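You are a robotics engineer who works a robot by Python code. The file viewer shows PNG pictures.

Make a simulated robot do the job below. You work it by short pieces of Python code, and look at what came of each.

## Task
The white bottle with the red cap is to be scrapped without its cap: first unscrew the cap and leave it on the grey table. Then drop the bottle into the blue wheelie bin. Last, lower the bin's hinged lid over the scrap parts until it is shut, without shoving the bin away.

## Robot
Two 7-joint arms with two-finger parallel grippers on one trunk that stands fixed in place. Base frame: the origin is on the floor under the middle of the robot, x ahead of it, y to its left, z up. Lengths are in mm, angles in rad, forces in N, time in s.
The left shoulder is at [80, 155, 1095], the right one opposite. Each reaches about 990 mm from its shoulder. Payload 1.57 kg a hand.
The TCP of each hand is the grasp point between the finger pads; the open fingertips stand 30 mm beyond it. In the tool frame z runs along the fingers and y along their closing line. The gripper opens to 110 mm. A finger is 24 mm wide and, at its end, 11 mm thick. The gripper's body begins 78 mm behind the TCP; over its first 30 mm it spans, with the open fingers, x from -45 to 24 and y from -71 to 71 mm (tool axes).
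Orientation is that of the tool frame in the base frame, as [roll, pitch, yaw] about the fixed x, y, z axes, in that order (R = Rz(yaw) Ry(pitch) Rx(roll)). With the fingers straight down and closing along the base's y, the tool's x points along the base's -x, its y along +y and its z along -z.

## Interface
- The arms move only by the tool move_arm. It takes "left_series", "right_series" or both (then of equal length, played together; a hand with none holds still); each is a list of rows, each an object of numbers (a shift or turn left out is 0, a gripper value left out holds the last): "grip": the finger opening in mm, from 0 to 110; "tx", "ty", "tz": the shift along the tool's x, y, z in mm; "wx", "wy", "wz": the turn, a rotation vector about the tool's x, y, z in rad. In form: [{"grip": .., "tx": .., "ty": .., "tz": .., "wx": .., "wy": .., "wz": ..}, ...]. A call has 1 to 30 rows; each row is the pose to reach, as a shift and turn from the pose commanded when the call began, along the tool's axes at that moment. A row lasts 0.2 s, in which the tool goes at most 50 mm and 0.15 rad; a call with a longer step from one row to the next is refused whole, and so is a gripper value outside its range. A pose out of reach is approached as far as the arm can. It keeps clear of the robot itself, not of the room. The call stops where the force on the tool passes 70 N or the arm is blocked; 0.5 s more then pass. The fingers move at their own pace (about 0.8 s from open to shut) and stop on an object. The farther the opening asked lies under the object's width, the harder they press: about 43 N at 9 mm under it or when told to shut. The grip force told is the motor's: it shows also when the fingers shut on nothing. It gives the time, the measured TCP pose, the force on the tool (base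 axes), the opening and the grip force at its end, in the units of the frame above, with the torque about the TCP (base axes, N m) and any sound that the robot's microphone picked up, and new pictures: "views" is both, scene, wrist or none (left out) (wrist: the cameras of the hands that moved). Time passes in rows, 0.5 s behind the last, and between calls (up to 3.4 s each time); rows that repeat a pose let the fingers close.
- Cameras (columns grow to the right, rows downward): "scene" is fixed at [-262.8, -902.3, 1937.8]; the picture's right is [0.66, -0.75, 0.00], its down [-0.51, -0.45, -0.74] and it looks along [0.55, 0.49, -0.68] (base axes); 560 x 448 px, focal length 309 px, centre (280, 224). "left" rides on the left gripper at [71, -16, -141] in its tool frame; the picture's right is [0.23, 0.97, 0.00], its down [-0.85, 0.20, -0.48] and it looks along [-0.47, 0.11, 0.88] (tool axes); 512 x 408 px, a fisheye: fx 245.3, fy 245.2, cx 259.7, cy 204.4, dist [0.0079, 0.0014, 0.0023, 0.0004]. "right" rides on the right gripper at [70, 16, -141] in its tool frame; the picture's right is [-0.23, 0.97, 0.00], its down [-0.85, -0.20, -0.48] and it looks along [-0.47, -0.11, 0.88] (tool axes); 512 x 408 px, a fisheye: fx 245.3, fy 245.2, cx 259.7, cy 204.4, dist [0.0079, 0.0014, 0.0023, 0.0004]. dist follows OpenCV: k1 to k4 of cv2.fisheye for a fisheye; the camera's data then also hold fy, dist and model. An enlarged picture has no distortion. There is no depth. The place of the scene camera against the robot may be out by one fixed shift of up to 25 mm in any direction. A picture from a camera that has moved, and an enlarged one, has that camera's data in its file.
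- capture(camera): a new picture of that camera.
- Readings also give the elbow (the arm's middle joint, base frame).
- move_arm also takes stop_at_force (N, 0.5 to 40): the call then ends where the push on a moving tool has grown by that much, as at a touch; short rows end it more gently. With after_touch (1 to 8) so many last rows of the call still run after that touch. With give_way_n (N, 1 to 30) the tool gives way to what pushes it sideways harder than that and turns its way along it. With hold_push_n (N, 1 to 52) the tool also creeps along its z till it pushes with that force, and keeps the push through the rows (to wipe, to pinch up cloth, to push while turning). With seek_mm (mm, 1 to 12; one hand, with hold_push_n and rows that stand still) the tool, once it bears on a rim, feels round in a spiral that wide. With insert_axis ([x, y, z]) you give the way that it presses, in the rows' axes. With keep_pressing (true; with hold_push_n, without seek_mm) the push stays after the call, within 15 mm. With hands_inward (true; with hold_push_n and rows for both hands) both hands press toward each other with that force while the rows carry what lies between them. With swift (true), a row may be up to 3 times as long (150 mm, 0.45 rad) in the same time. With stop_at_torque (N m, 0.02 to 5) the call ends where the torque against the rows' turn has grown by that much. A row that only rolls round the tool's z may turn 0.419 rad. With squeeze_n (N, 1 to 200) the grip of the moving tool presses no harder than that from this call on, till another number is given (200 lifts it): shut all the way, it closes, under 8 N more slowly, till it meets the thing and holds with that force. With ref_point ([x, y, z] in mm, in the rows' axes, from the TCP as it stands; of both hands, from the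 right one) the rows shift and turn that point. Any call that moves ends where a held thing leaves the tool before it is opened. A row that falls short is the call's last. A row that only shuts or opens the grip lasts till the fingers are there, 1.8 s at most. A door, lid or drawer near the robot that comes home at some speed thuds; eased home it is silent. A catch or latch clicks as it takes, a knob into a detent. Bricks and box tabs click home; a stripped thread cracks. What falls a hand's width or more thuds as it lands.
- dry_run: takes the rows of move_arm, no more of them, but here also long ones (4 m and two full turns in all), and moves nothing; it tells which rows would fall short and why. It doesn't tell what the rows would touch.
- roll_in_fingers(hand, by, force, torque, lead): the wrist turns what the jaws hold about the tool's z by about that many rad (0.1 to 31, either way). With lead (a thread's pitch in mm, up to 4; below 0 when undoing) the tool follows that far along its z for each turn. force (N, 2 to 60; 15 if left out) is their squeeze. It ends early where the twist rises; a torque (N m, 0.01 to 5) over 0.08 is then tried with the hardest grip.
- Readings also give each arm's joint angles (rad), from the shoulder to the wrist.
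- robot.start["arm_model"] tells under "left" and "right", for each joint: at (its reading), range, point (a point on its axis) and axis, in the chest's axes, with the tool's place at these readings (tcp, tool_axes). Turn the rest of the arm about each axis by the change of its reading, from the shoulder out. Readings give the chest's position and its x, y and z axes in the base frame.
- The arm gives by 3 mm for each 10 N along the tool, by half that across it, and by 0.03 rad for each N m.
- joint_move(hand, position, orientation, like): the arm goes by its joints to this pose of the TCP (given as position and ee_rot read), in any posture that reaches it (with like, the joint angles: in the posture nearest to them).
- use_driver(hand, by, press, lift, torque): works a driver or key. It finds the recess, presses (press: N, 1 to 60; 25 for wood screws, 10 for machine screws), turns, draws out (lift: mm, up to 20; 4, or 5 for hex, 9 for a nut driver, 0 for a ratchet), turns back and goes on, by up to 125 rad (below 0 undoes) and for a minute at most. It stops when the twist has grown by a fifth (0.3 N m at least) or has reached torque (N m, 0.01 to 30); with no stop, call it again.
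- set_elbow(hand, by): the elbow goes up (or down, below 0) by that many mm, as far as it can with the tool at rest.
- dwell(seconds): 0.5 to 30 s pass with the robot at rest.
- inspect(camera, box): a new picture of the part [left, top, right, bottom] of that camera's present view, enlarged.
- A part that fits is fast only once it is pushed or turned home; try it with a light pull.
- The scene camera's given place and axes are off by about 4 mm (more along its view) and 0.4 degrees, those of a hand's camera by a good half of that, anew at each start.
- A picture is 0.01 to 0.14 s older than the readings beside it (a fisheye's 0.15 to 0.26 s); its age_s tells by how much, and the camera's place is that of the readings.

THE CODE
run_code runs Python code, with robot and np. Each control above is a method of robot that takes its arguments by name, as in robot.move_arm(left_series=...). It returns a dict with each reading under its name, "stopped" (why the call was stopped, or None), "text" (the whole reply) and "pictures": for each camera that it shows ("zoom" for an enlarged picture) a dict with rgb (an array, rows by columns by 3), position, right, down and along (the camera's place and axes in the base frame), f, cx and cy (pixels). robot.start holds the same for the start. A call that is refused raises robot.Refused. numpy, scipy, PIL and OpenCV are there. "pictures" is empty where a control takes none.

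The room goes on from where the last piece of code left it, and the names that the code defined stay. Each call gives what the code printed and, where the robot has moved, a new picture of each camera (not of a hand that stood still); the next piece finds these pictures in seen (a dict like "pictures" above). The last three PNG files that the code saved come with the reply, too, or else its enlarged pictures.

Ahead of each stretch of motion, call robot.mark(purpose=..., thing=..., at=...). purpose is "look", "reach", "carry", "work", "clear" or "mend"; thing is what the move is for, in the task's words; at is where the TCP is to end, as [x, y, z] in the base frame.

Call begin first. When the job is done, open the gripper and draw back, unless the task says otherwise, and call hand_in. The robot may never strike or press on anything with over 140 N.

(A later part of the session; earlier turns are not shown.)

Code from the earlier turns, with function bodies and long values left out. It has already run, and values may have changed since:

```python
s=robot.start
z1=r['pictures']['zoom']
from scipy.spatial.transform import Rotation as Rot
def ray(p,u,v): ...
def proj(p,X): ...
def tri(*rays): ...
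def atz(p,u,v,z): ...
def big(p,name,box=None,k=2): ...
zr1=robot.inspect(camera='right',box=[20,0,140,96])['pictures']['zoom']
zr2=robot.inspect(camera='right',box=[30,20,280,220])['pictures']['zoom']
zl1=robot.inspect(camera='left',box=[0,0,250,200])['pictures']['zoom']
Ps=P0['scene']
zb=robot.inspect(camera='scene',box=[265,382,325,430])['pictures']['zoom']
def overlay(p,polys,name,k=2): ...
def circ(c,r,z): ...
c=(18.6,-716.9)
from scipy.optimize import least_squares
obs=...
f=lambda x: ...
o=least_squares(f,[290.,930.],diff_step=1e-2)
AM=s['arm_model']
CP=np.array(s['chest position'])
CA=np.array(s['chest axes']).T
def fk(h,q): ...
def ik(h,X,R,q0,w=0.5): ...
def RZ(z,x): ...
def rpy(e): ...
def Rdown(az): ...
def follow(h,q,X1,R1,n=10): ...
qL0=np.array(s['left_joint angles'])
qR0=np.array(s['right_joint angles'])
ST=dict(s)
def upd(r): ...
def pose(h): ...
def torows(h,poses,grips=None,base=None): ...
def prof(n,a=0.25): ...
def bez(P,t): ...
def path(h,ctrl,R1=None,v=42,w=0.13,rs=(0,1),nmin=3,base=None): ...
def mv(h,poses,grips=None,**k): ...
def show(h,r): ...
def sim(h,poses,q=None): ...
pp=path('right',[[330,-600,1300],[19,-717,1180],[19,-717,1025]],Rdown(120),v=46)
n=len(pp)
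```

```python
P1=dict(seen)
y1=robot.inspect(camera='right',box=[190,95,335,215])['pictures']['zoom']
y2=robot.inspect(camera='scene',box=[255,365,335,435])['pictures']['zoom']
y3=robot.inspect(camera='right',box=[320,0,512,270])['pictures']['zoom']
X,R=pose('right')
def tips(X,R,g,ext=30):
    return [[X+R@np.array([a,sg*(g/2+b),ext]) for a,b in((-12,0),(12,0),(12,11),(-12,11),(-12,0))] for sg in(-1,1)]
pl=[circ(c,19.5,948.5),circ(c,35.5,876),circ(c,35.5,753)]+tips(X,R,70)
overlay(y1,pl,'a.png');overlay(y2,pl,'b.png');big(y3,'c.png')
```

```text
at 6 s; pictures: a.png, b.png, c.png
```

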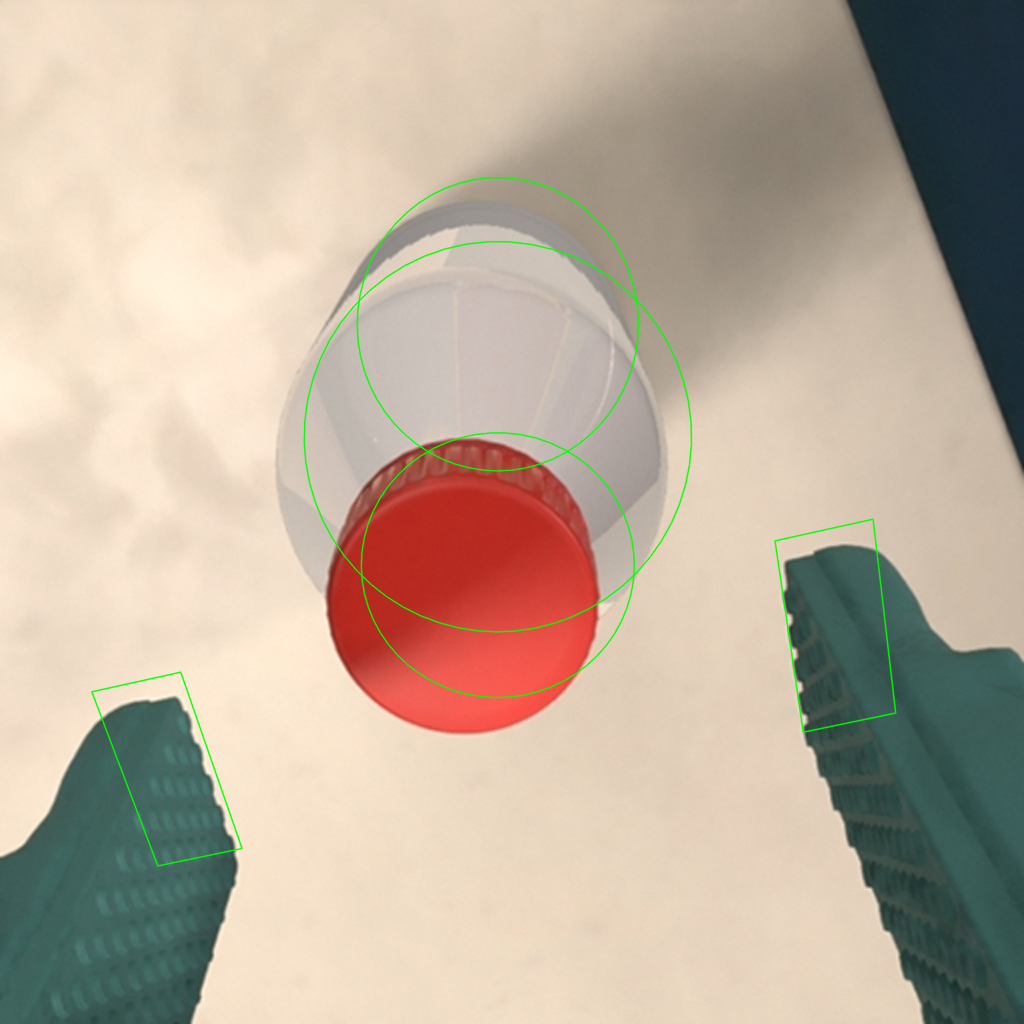

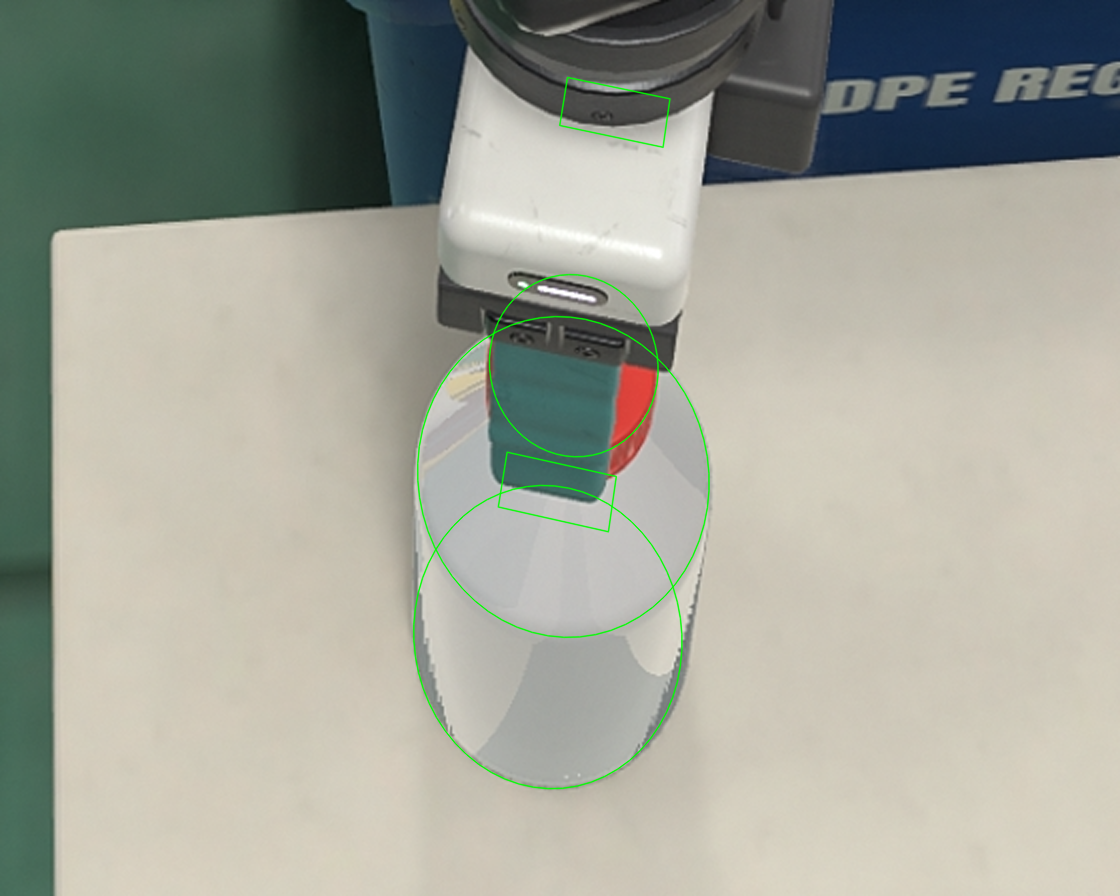

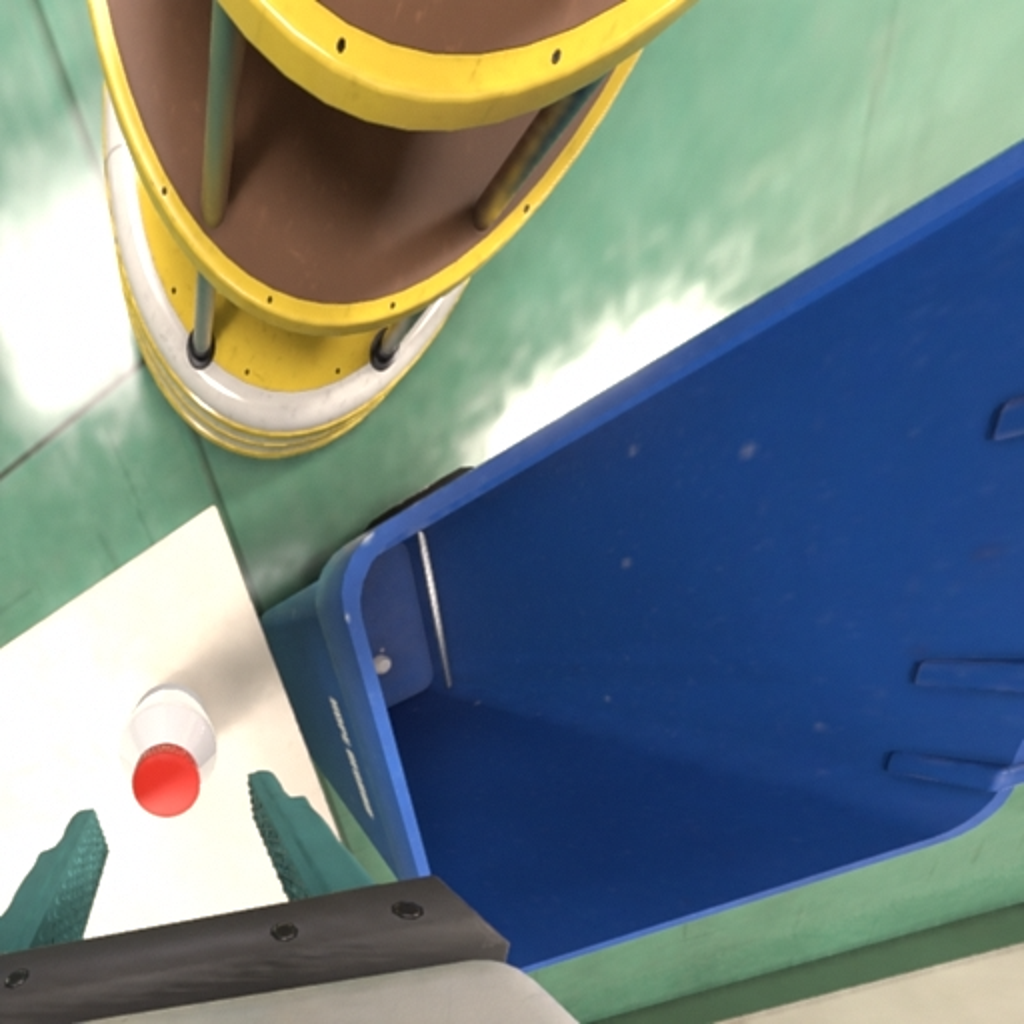

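```python
print(tri(ray(y1,463/2,603/2),ray(zr1,70.5,227.5)))
print(tri(ray(y1,463/2,603/2),ray(z1,286,150)))
print('corner',tri(ray(y3,107.5,253),ray(zr1,355,273)),tri(ray(y3,107.5,253),ray(z1,28,85)))
for z in(940,944,948,952):
    a=atz(y1,328/2,603/2,z);b=atz(y1,598/2,603/2,z);print(z,(a+b)/2,np.linalg.norm(a-b))
# finger tip check in tool axes
for uv in((179,697),(237,866),(786,562),(806,735)):
    o,d=ray(y1,uv[0]/2,uv[1]/2);o=R.T@(o-X);d=R.T@d;print((o+d*(30-o[2])/d[2]).round(1))
a=atz(zb,456/2,216/2,946);b=atz(zb,702/2,216/2,946);print(np.linalg.norm(a-b))
```

```text
(array([  15. , -724. ,  943.1]), [1.0, 1.0])
(array([  14.6, -719. ,  961. ]), [0.3, 0.3])
corner (array([   2.4, -552. ,  748.7]), [0.4, 0.4]) (array([   1.5, -553.7,  763.7]), [1.6, 1.6])
940 [  15.95 -725.9   940.  ] 40.51777387764535
944 [  15.65 -724.55  944.  ] 39.85599076675925
948 [  15.3  -723.25  948.  ] 39.12812287856396
952 [  15.   -721.85  952.  ] 38.30469945058959
[  9.  -36.2  30. ]
[-14.3 -36.3  30. ]
[ 9.2 35.9 30. ]
[-12.5  35.3  30. ]
39.10626548265632
at 6 s; pictures: none, as the robot has not moved
```

```python
robot.mark(purpose='reach',thing='red cap of the white bottle',at=[15,-723,960])
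r=mv('right',path('right',[[15,-723,995],[15,-723,960]],Rdown(120),v=18))
y4=robot.inspect(camera='right',box=[180,120,340,260])['pictures']['zoom']
y5=robot.inspect(camera='scene',box=[255,365,335,435])['pictures']['zoom']
X,R=pose('right');c=(15,-723)
pl=[circ(c,19.5,945)]+tips(X,R,70)
overlay(y4,pl,'a.png');overlay(y5,[],'b.png')
```

```text
stopped None t 7.0 {'position': [13.9, -721.4, 961.0], 'ee_rot': [-3.141, 0.002, 2.1], 'contact_force': [0.0, -0.5, -0.3], 'moment': [-0.02, 0.03, -0.02], 'gripper_width': 70.1, 'grip_force': 0.0, 'joint angles': [1.134, 0.632, -0.85, 1.567, 0.599, 1.035, -1.086], 'elbow': [158.1, -442.9, 1352.9]} {"right joints allow a turn about the tool's z of": [4.363, -2.793]}
at 7 s; pictures: scene, right, a.png, b.png
```

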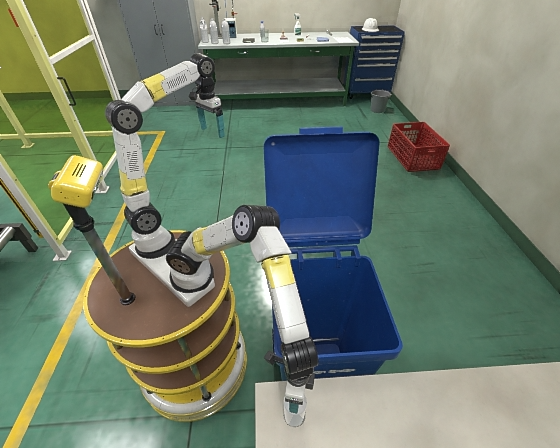

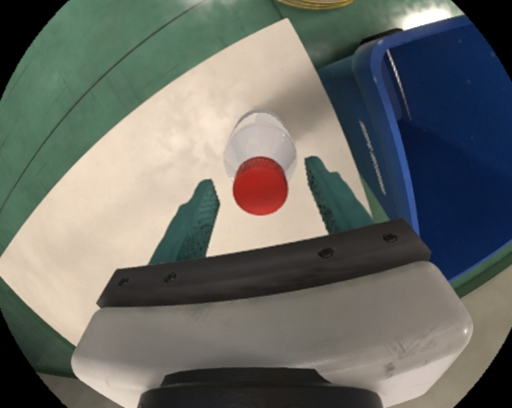

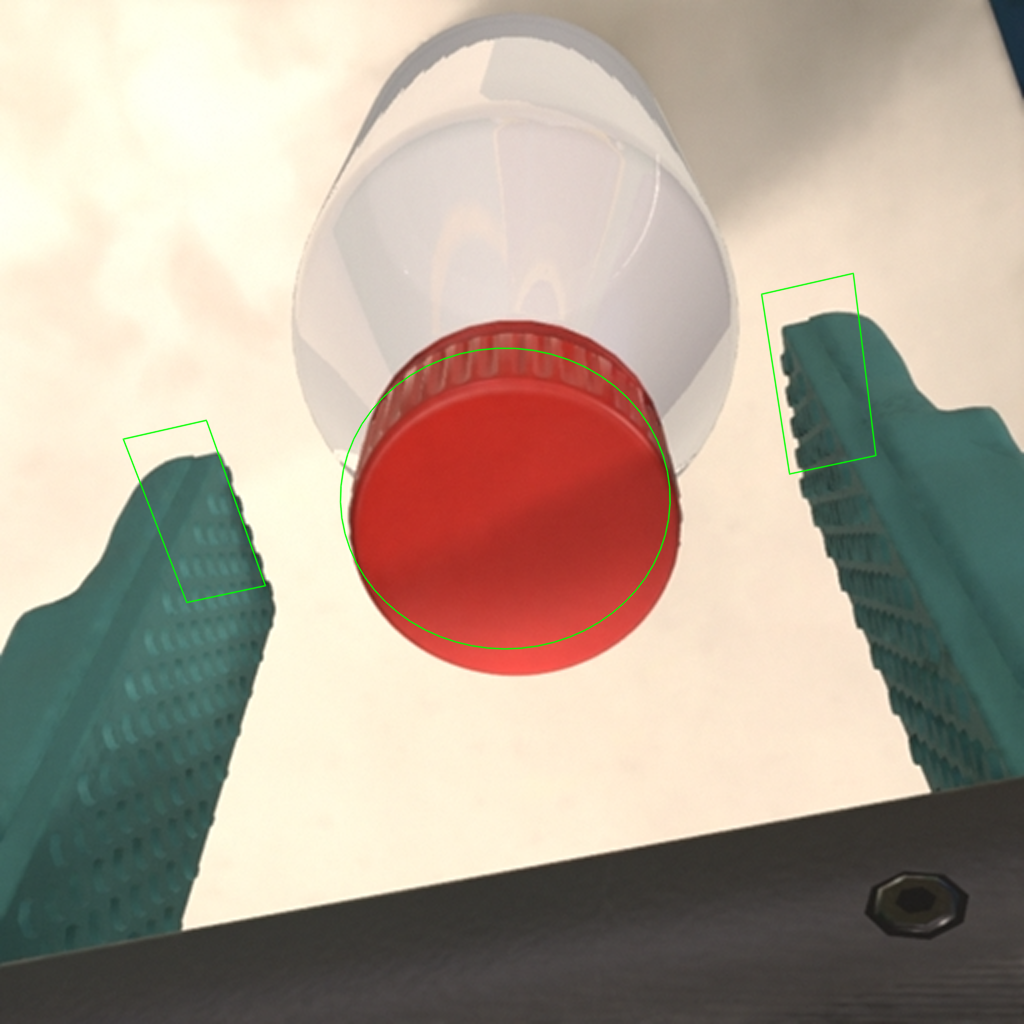

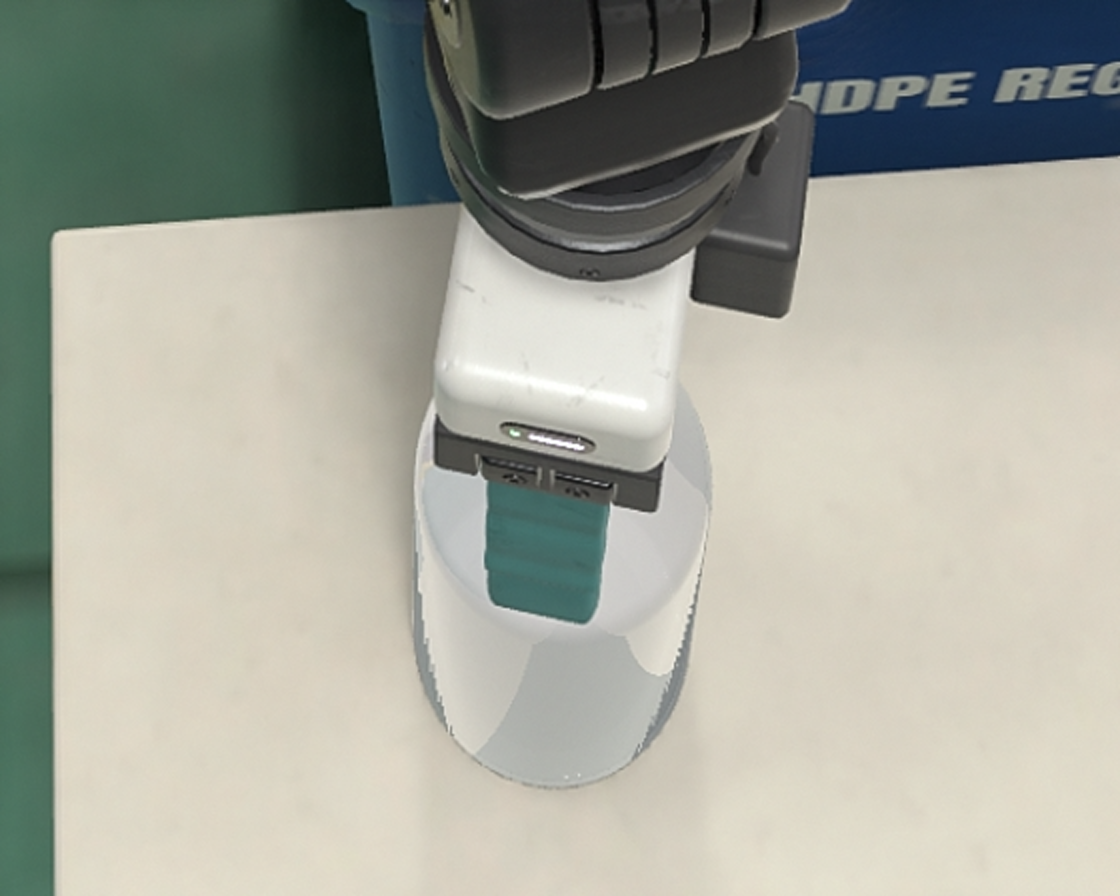

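```python
robot.mark(purpose='reach',thing='red cap of the white bottle',at=[15,-723,960])
r=upd(robot.move_arm(right_series=[dict(tx=-1.5,tz=1,grip=0)]*5,squeeze_n=30));show('right',r)
def segd(a,b,c_,d):
    t=np.linspace(0,1,30)[:,None];A=a+(b-a)*t;B=c_+(d-c_)*t
    return np.linalg.norm(A[:,None]-B[None],axis=2).min()
def chain(h,q):
    x,R,p=fk(h,q);return [p[0],p[1],p[3],p[4],p[5],x-R[:,2]*80]
def armd(A,B): return min(segd(A[i],A[i+1],B[j],B[j+1]) for i in range(len(A)-1) for j in range(len(B)-1))
U=np.array([1,-1,0])/2**.5;W=np.array([-1,-1,0])/2**.5;Z=np.array([0,0,1.])
def uw(u,w,z):return u*U+w*W+z*Z
def inb(X):return np.array([X@U,X@W,X[2]]).round(1)
lidedge=[uw(465,-170,870),uw(465,-345,1340),uw(930,-345,1340)]
for B in([330,-420],[320,-450],[350,-480],[370,-500]):
  for zl in(980,1020):
    qr,e=follow('right',np.array(ST['right_joint angles']),B+[zl+125],Rdown(120))
    for az,up in((-80,-1),(-70,-1),(-90,1)):
        a=np.radians(az);Rl=RZ([np.cos(a),np.sin(a),0],[0,0,up])
        q,e=ik('left',np.array(B+[zl]),Rl,np.array([-0.9,1,0.25,2.09,-0.3,-1.31,-0.24]) if up<0 else np.array([-0.61,1.,0.35,2.11,2.41,1.17,-0.18]))
        print(B,zl,az,up,q.round(2),round(e,1),'arms',round(armd(chain('left',q),chain('right',qr))),'lid',round(armd(chain('left',q),lidedge)))
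```

```text
stopped None t 8.4 {'position': [15.8, -724.4, 959.7], 'ee_rot': [-3.141, 0.004, 2.1], 'contact_force': [-0.7, 0.0, -0.4], 'mean force': [0.04, -0.02, 0.01], 'moment': [-0.02, 0.02, -0.05], 'gripper_width': 37.4, 'grip_force': 29.2, 'joint angles': [1.134, 0.635, -0.848, 1.562, 0.599, 1.037, -1.084], 'elbow': [160.8, -440.4, 1353.9]} {"right joints allow a turn about the tool's z of": [4.363, -2.793]}
[330, -420] 980 -80 -1 [-0.81  1.01  0.19  2.18 -0.45 -1.38 -0.19] 0.0 arms 213 lid 179
[330, -420] 980 -70 -1 [-0.87  1.02  0.24  2.22 -0.18 -1.46 -0.27] 0.0 arms 176 lid 210
[330, -420] 980 -90 1 [-0.6   1.04  0.33  2.12  2.39  1.21 -0.2 ] 0.0 arms 220 lid 143
[330, -420] 1020 -80 -1 [-0.8   0.9   0.22  2.21 -0.43 -1.31 -0.17] 0.0 arms 212 lid 191
[330, -420] 1020 -70 -1 [-0.87  0.91  0.26  2.25 -0.15 -1.38 -0.26] 0.0 arms 174 lid 222
[330, -420] 1020 -90 1 [-0.59  0.94  0.36  2.15  2.41  1.15 -0.16] 0.0 arms 220 lid 153
[320, -450] 980 -80 -1 [-0.85  1.03  0.22  2.12 -0.4  -1.33 -0.2 ] 0.0 arms 212 lid 194
[320, -450] 980 -70 -1 [-0.91  1.04  0.26  2.14 -0.13 -1.41 -0.29] 0.0 arms 179 lid 228
[320, -450] 980 -90 1 [-0.65  1.07  0.35  2.06  2.44  1.17 -0.21] 0.0 arms 220 lid 154
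[320, -450] 1020 -80 -1 [-0.84  0.93  0.24  2.15 -0.38 -1.27 -0.18] 0.0 arms 209 lid 206
[320, -450] 1020 -70 -1 [-0.91  0.94  0.28  2.17 -0.1  -1.34 -0.27] 0.0 arms 175 lid 241
[320, -450] 1020 -90 1 [-0.64  0.97  0.38  2.09  2.46  1.12 -0.17] 0.0 arms 220 lid 165
[350, -480] 980 -80 -1 [-0.84  1.06  0.21  1.98 -0.43 -1.24 -0.15] 0.0 arms 220 lid 172
[350, -480] 980 -70 -1 [-0.9   1.07  0.25  2.01 -0.16 -1.31 -0.26] 0.0 arms 206 lid 211
[350, -480] 980 -90 1 [-0.65  1.1   0.35  1.92  2.4   1.09 -0.13] 0.0 arms 220 lid 133
[350, -480] 1020 -80 -1 [-0.84  0.97  0.23  2.01 -0.41 -1.18 -0.13] 0.0 arms 220 lid 184
[350, -480] 1020 -70 -1 [-0.9   0.97  0.26  2.04 -0.14 -1.24 -0.25] 0.0 arms 200 lid 224
[350, -480] 1020 -90 1 [-0.65  1.01  0.37  1.94  2.42  1.04 -0.09] 0.0 arms 220 lid 146
[370, -500] 980 -80 -1 [-0.84  1.08  0.21  1.89 -0.45 -1.17 -0.12] 0.0 arms 211 lid 161
[370, -500] 980 -70 -1 [-0.89  1.09  0.24  1.92 -0.18 -1.24 -0.24] 0.0 arms 192 lid 200
[370, -500] 980 -90 1 [-0.66  1.13  0.34  1.82  2.37  1.04 -0.07] 0.0 arms 220 lid 124
[370, -500] 1020 -80 -1 [-0.83  0.99  0.23  1.92 -0.44 -1.12 -0.1 ] 0.0 arms 220 lid 174
[370, -500] 1020 -70 -1 [-0.89  0.99  0.25  1.95 -0.16 -1.18 -0.23] 0.0 arms 194 lid 213
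[370, -500] 1020 -90 1 [-0.65  1.04  0.37  1.85  2.38  0.99 -0.04] 0.0 arms 220 lid 138
at 8 s; pictures: scene, right
```

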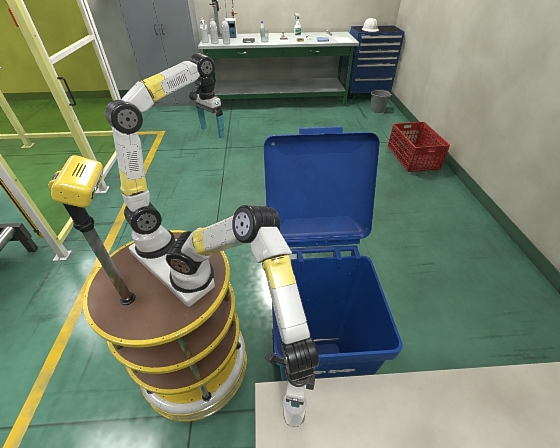

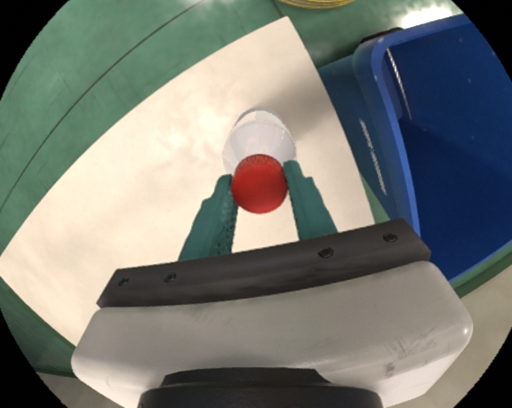

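```python
HB=np.array([345,-480,1125.])
pr=path('right',[[15,-723,1130],[70,-683,1140],HB],Rdown(120),v=35)
print(len(pr),[(int(inb(X)[1]-35),int(X[2]-210)) for X,_ in pr])
qr=sim('right',pr)[-1][0]
def Rside(az,pitch=0):
    a=np.radians(az);p=np.radians(pitch);return RZ([np.cos(a)*np.cos(p),np.sin(a)*np.cos(p),-np.sin(p)],[0,0,1])
RL=Rside(-85);GL=HB-[0,0,125];PL=GL-RL[:,2]*110
pl_=path('left',[[360,30,1230],[325,-130,1010],PL],RL,v=44,w=0.135,rs=(0,0.97))
print(len(pl_))
for (X,R),(q,e) in zip(pl_,sim('left',pl_)):
    ch=chain('left',q);hand=[X+R@np.array(a) for a in([0,70,30],[0,71,-80],[0,-71,-80],[0,-70,30])];cam=[X+R@np.array(a) for a in([-70,0,-160],[95,-16,-141])]
    cr=chain('right',qr)
    print(X.round(),q.round(2),round(e,1),'arms',round(armd(ch[2:],cr)),round(armd(hand,cr)),round(armd(cam,cr)),'lid',round(armd(ch,lidedge)),round(armd(hand,lidedge)),round(armd(cam,lidedge)))
```

```text
19 [(466, 755), (465, 771), (463, 795), (458, 825), (446, 856), (425, 881), (397, 898), (365, 909), (333, 914), (300, 917), (267, 919), (234, 919), (201, 919), (168, 919), (135, 918), (105, 916), (81, 915), (65, 915), (60, 915)]
21
[ 490.  151. 1338.] [-0.19  0.12 -0.    1.29 -0.15  1.77  0.17] 0.0 arms 438 486 473 lid 262 185 283
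[ 480.  141. 1328.] [-0.19  0.1  -0.    1.34 -0.11  1.76  0.22] 0.0 arms 439 472 463 lid 255 180 276
[ 465.  125. 1313.] [-0.19  0.08 -0.    1.42 -0.04  1.74  0.29] 0.0 arms 440 451 447 lid 246 173 264
[ 447.  104. 1293.] [-0.19  0.06 -0.    1.51  0.04  1.7   0.37] 0.0 arms 441 427 428 lid 235 167 249
[ 429.   80. 1269.] [-0.19  0.04 -0.    1.63  0.13  1.65  0.44] 0.0 arms 443 402 408 lid 226 158 234
[ 412.   55. 1244.] [-0.19  0.02 -0.    1.74  0.23  1.57  0.5 ] 0.0 arms 441 379 389 lid 221 149 222
[ 398.   30. 1218.] [-0.19  0.02 -0.    1.85  0.34  1.49  0.55] 0.0 arms 417 360 372 lid 215 141 215
[ 385.    3. 1193.] [-0.2   0.02 -0.    1.96  0.45  1.4   0.57] 0.0 arms 394 331 356 lid 208 133 212
[ 374.  -25. 1167.] [-0.2   0.04  0.    2.07  0.57  1.31  0.57] 0.0 arms 371 295 340 lid 200 125 209
[ 364.  -53. 1142.] [-0.2   0.08  0.01  2.16  0.7   1.21  0.54] 0.0 arms 350 261 326 lid 192 118 204
[ 356.  -83. 1118.] [-0.21  0.13  0.03  2.25  0.86  1.12  0.48] 0.0 arms 329 232 312 lid 183 111 198
[ 349. -114. 1095.] [-0.22  0.2   0.06  2.33  1.05  1.05  0.38] 0.0 arms 310 210 299 lid 173 103 190
[ 343. -147. 1073.] [-0.23  0.29  0.09  2.39  1.27  1.    0.25] 0.0 arms 293 196 288 lid 163 96 180
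[ 339. -180. 1054.] [-0.25  0.4   0.13  2.43  1.51  0.98  0.1 ] 0.0 arms 279 195 277 lid 155 90 170
[ 336. -216. 1037.] [-0.29  0.52  0.17  2.45  1.76  1.01 -0.04] 0.0 arms 269 196 269 lid 149 85 160
[ 334. -252. 1023.] [-0.35  0.65  0.21  2.45  1.98  1.08 -0.16] 0.0 arms 264 194 263 lid 147 85 149
[ 334. -289. 1012.] [-0.4   0.76  0.25  2.42  2.17  1.16 -0.24] 0.0 arms 258 197 260 lid 148 90 140
[ 334. -322. 1005.] [-0.45  0.86  0.3   2.38  2.32  1.24 -0.28] 0.0 arms 249 208 255 lid 152 102 137
[ 335. -348. 1002.] [-0.48  0.93  0.34  2.34  2.42  1.29 -0.29] 0.0 arms 237 222 249 lid 157 115 140
[ 335. -365. 1000.] [-0.51  0.95  0.36  2.3   2.45  1.28 -0.29] 0.0 arms 235 232 254 lid 158 126 139
[ 335. -370. 1000.] [-0.51  0.96  0.36  2.28  2.46  1.27 -0.29] 0.0 arms 235 231 256 lid 158 130 139
at 8 s; pictures: none, as the robot has not moved
```

```python
HB=np.array([335,-480,1125.])
pr=path('right',[[15,-723,1130],[70,-683,1140],HB],Rdown(120),v=35)
robot.mark(purpose='carry',thing='white bottle',at=HB.tolist())
r=mv('right',pr)
y6=robot.inspect(camera='right',box=[200,110,330,230])['pictures']['zoom']
u_,v_=proj(Ps,HB-[0,0,80])
y7=robot.inspect(camera='scene',box=[u_-50,v_-40,u_+50,v_+40])['pictures']['zoom']
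X,R=pose('right')
pl=[circ(X,19.5,X[2]-15),circ(X,35.5,X[2]-87),circ(X,35.5,X[2]-210)]
overlay(y6,pl+tips(X,R,37.4),'a.png');overlay(y7,pl,'b.png')
```

```text
stopped None t 12.5 {'position': [333.4, -480.6, 1127.0], 'ee_rot': [3.135, 0.001, 2.088], 'contact_force': [-0.2, -0.2, -0.1], 'moment': [-0.01, 0.0, -0.02], 'gripper_width': 37.2, 'grip_force': 28.5, 'joint angles': [0.054, -0.031, -0.766, 1.901, -0.134, 1.145, 0.281], 'elbow': [93.1, -244.7, 1481.4]} {"right joints allow a turn about the tool's z of": [2.618, -3.316]}
at 12 s; pictures: scene, right, a.png, b.png
```

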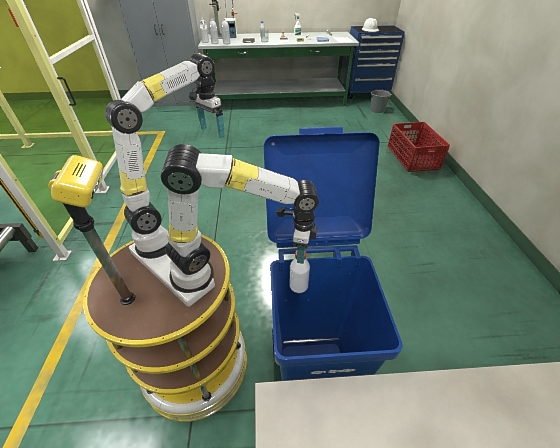

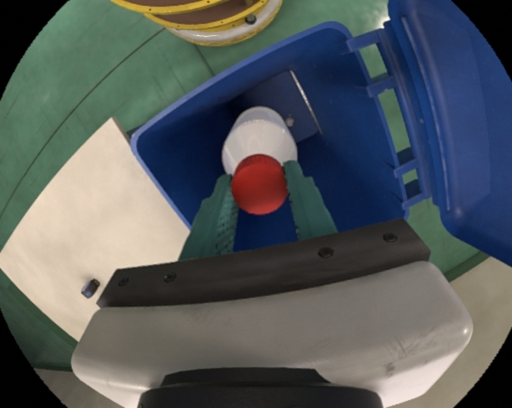

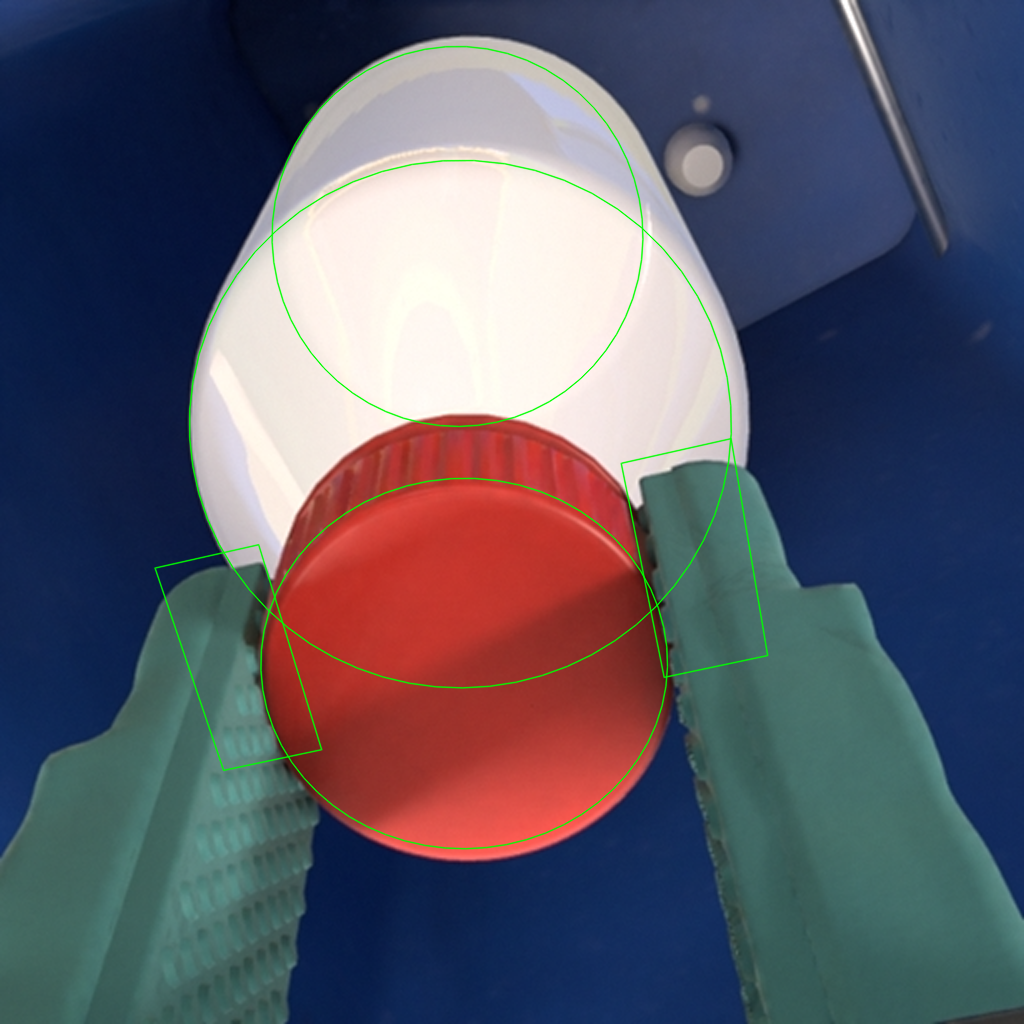

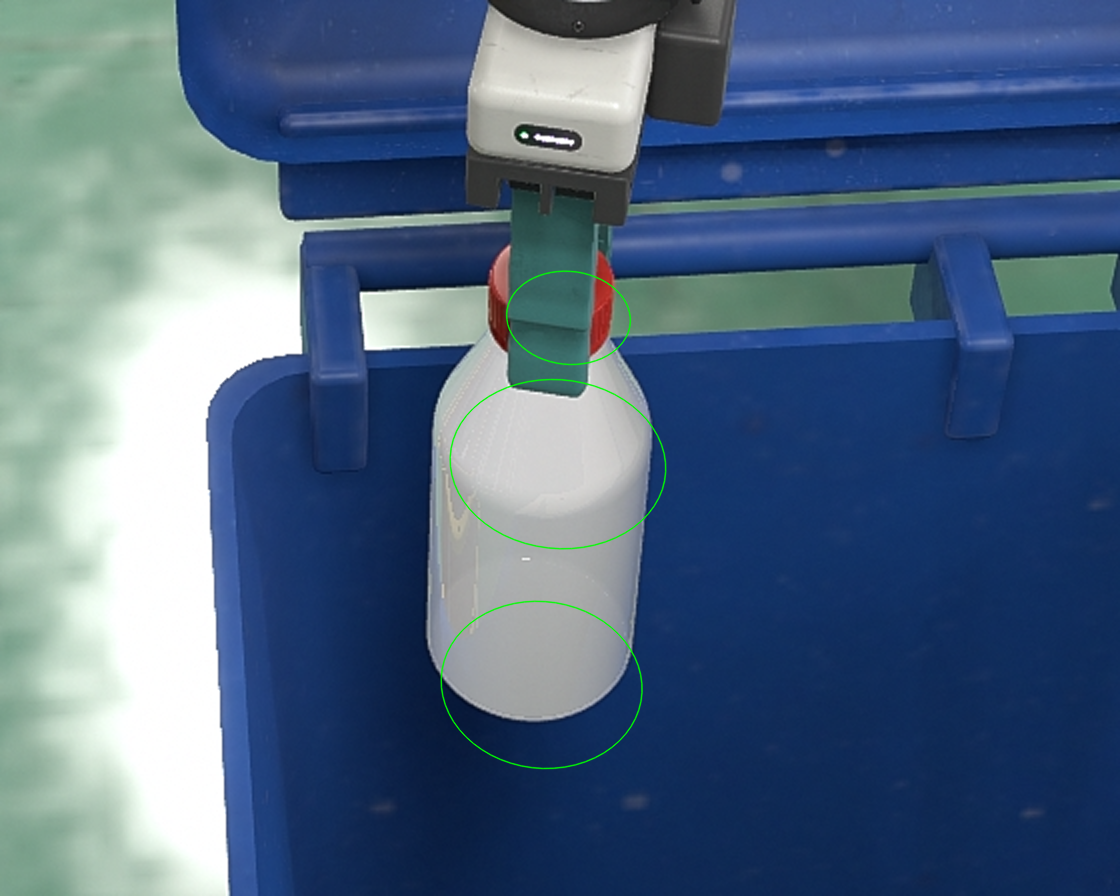

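```python
P2=dict(seen)
GL=np.array([333.5,-480.5,1000.]);PL=GL-RL[:,2]*95
pl_=path('left',[[345,30,1230],[310,-130,1010],PL],RL,v=44,w=0.135,rs=(0,0.97))
print(robot.dry_run(left_series=torows('left',pl_+[(GL,RL),(np.array([378,-550,975.]),RL)]))['text'])
h1=robot.inspect(camera='right',box=[320,0,440,110])['pictures']['zoom']
h2=robot.inspect(camera='right',box=[370,130,500,260])['pictures']['zoom']
h3=robot.inspect(camera='right',box=[100,0,370,230])['pictures']['zoom']
big(h1,'a.png');big(h2,'b.png');big(h3,'c.png')
```

```text
every row is in reach
at 12 s; pictures: scene, a.png, b.png, c.png
```

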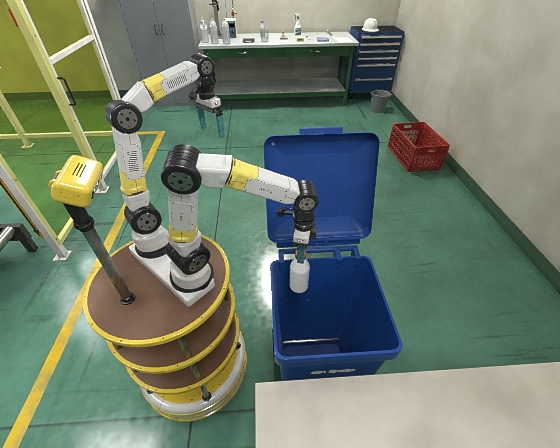

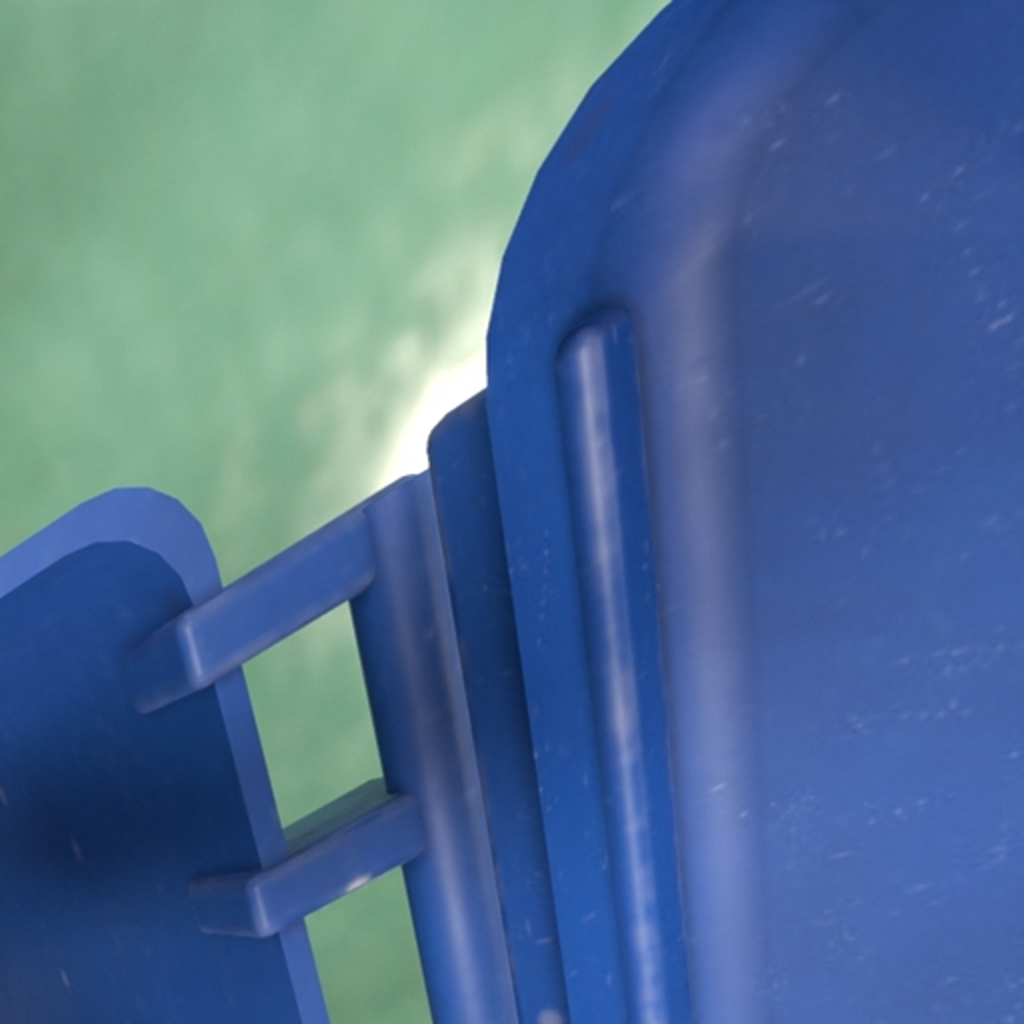

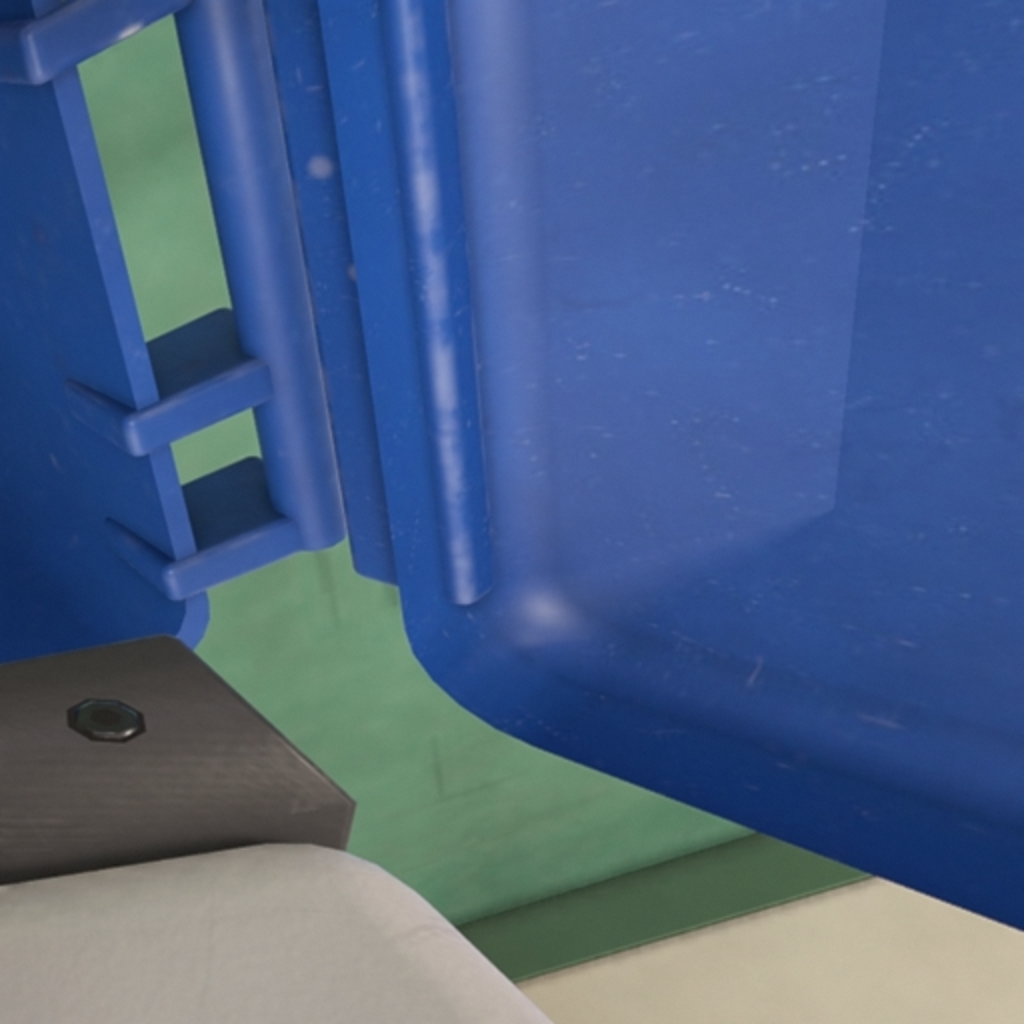

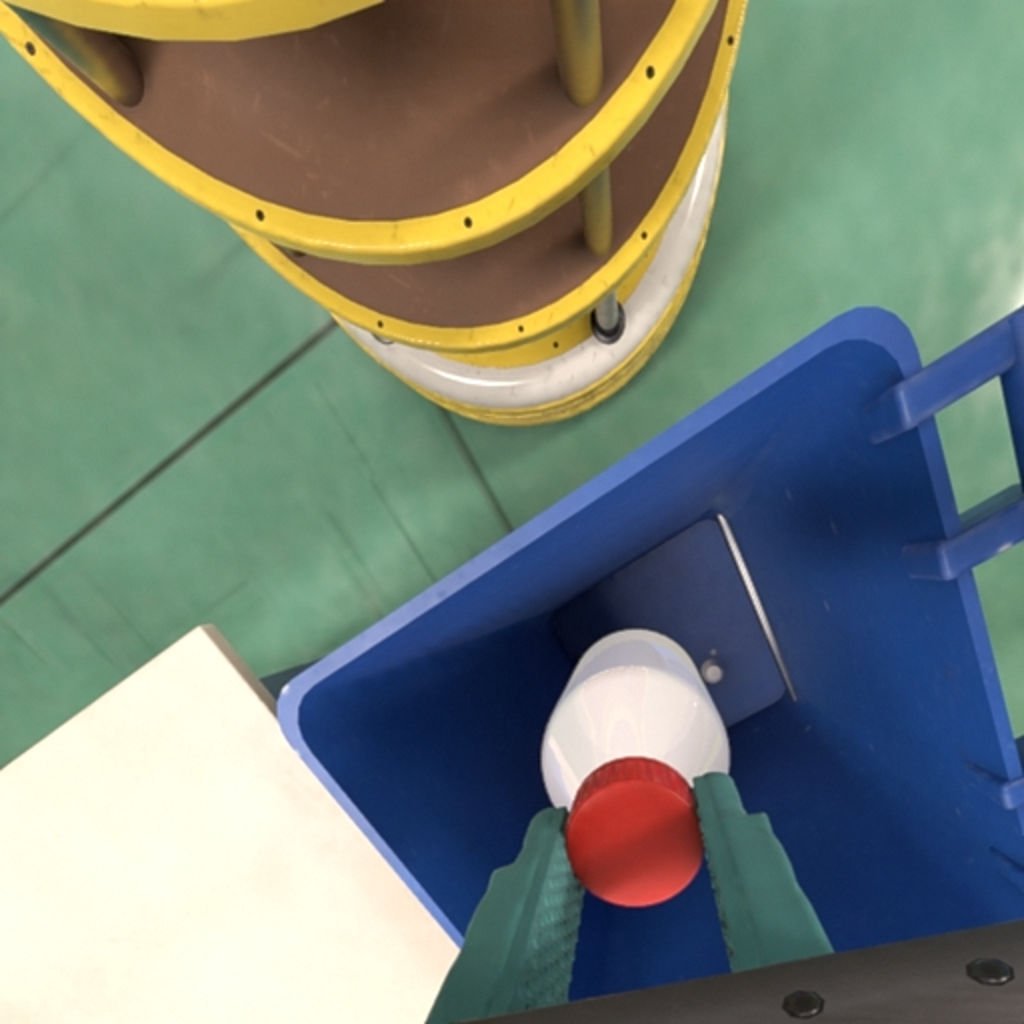

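```python
robot.mark(purpose='reach',thing='white bottle',at=PL.round().tolist())
r=mv('left',pl_)
```

```text
stopped None t 17.7 {'position': [328.4, -385.4, 999.7], 'ee_rot': [-2.433, -1.566, -2.193], 'contact_force': [-0.7, 0.0, -0.4], 'moment': [0.04, -0.06, 0.0], 'gripper_width': 110.0, 'grip_force': 0.0, 'joint angles': [-0.531, 0.97, 0.393, 2.272, 2.503, 1.257, -0.318], 'elbow': [367.9, 0.7, 1312.7]} {"left joints allow a turn about the tool's z of": [3.142, -4.538]}
at 18 s; pictures: scene, left
```

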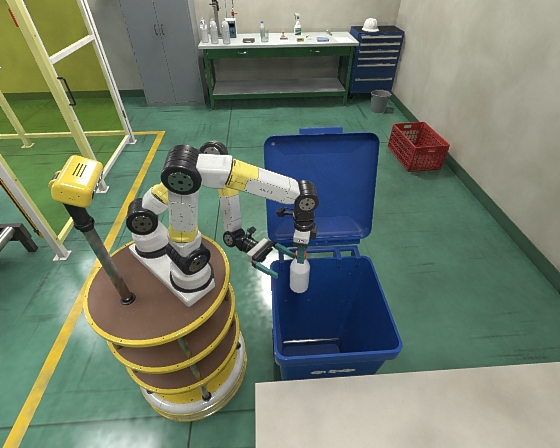

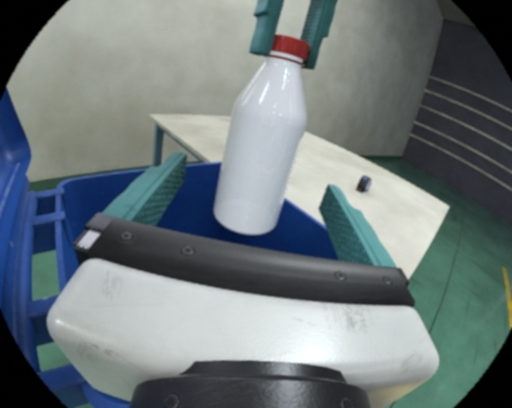

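```python
P3=dict(seen)
l1=robot.inspect(camera='left',box=[150,20,370,250])['pictures']['zoom']
l2=robot.inspect(camera='left',box=[240,15,335,95])['pictures']['zoom']
l3=robot.inspect(camera='left',box=[0,130,90,380])['pictures']['zoom']
XR,RR=pose('right');XL,RLm=pose('left')
pl=[circ(XR,19.5,XR[2]-15),circ(XR,36,XR[2]-87),circ(XR,36,XR[2]-205)]
overlay(l1,pl+tips(XL,RLm,110),'a.png');overlay(l2,pl+tips(XR,RR,37.3),'b.png');big(l3,'c.png')
```

```text
at 18 s; pictures: a.png, b.png, c.png
```

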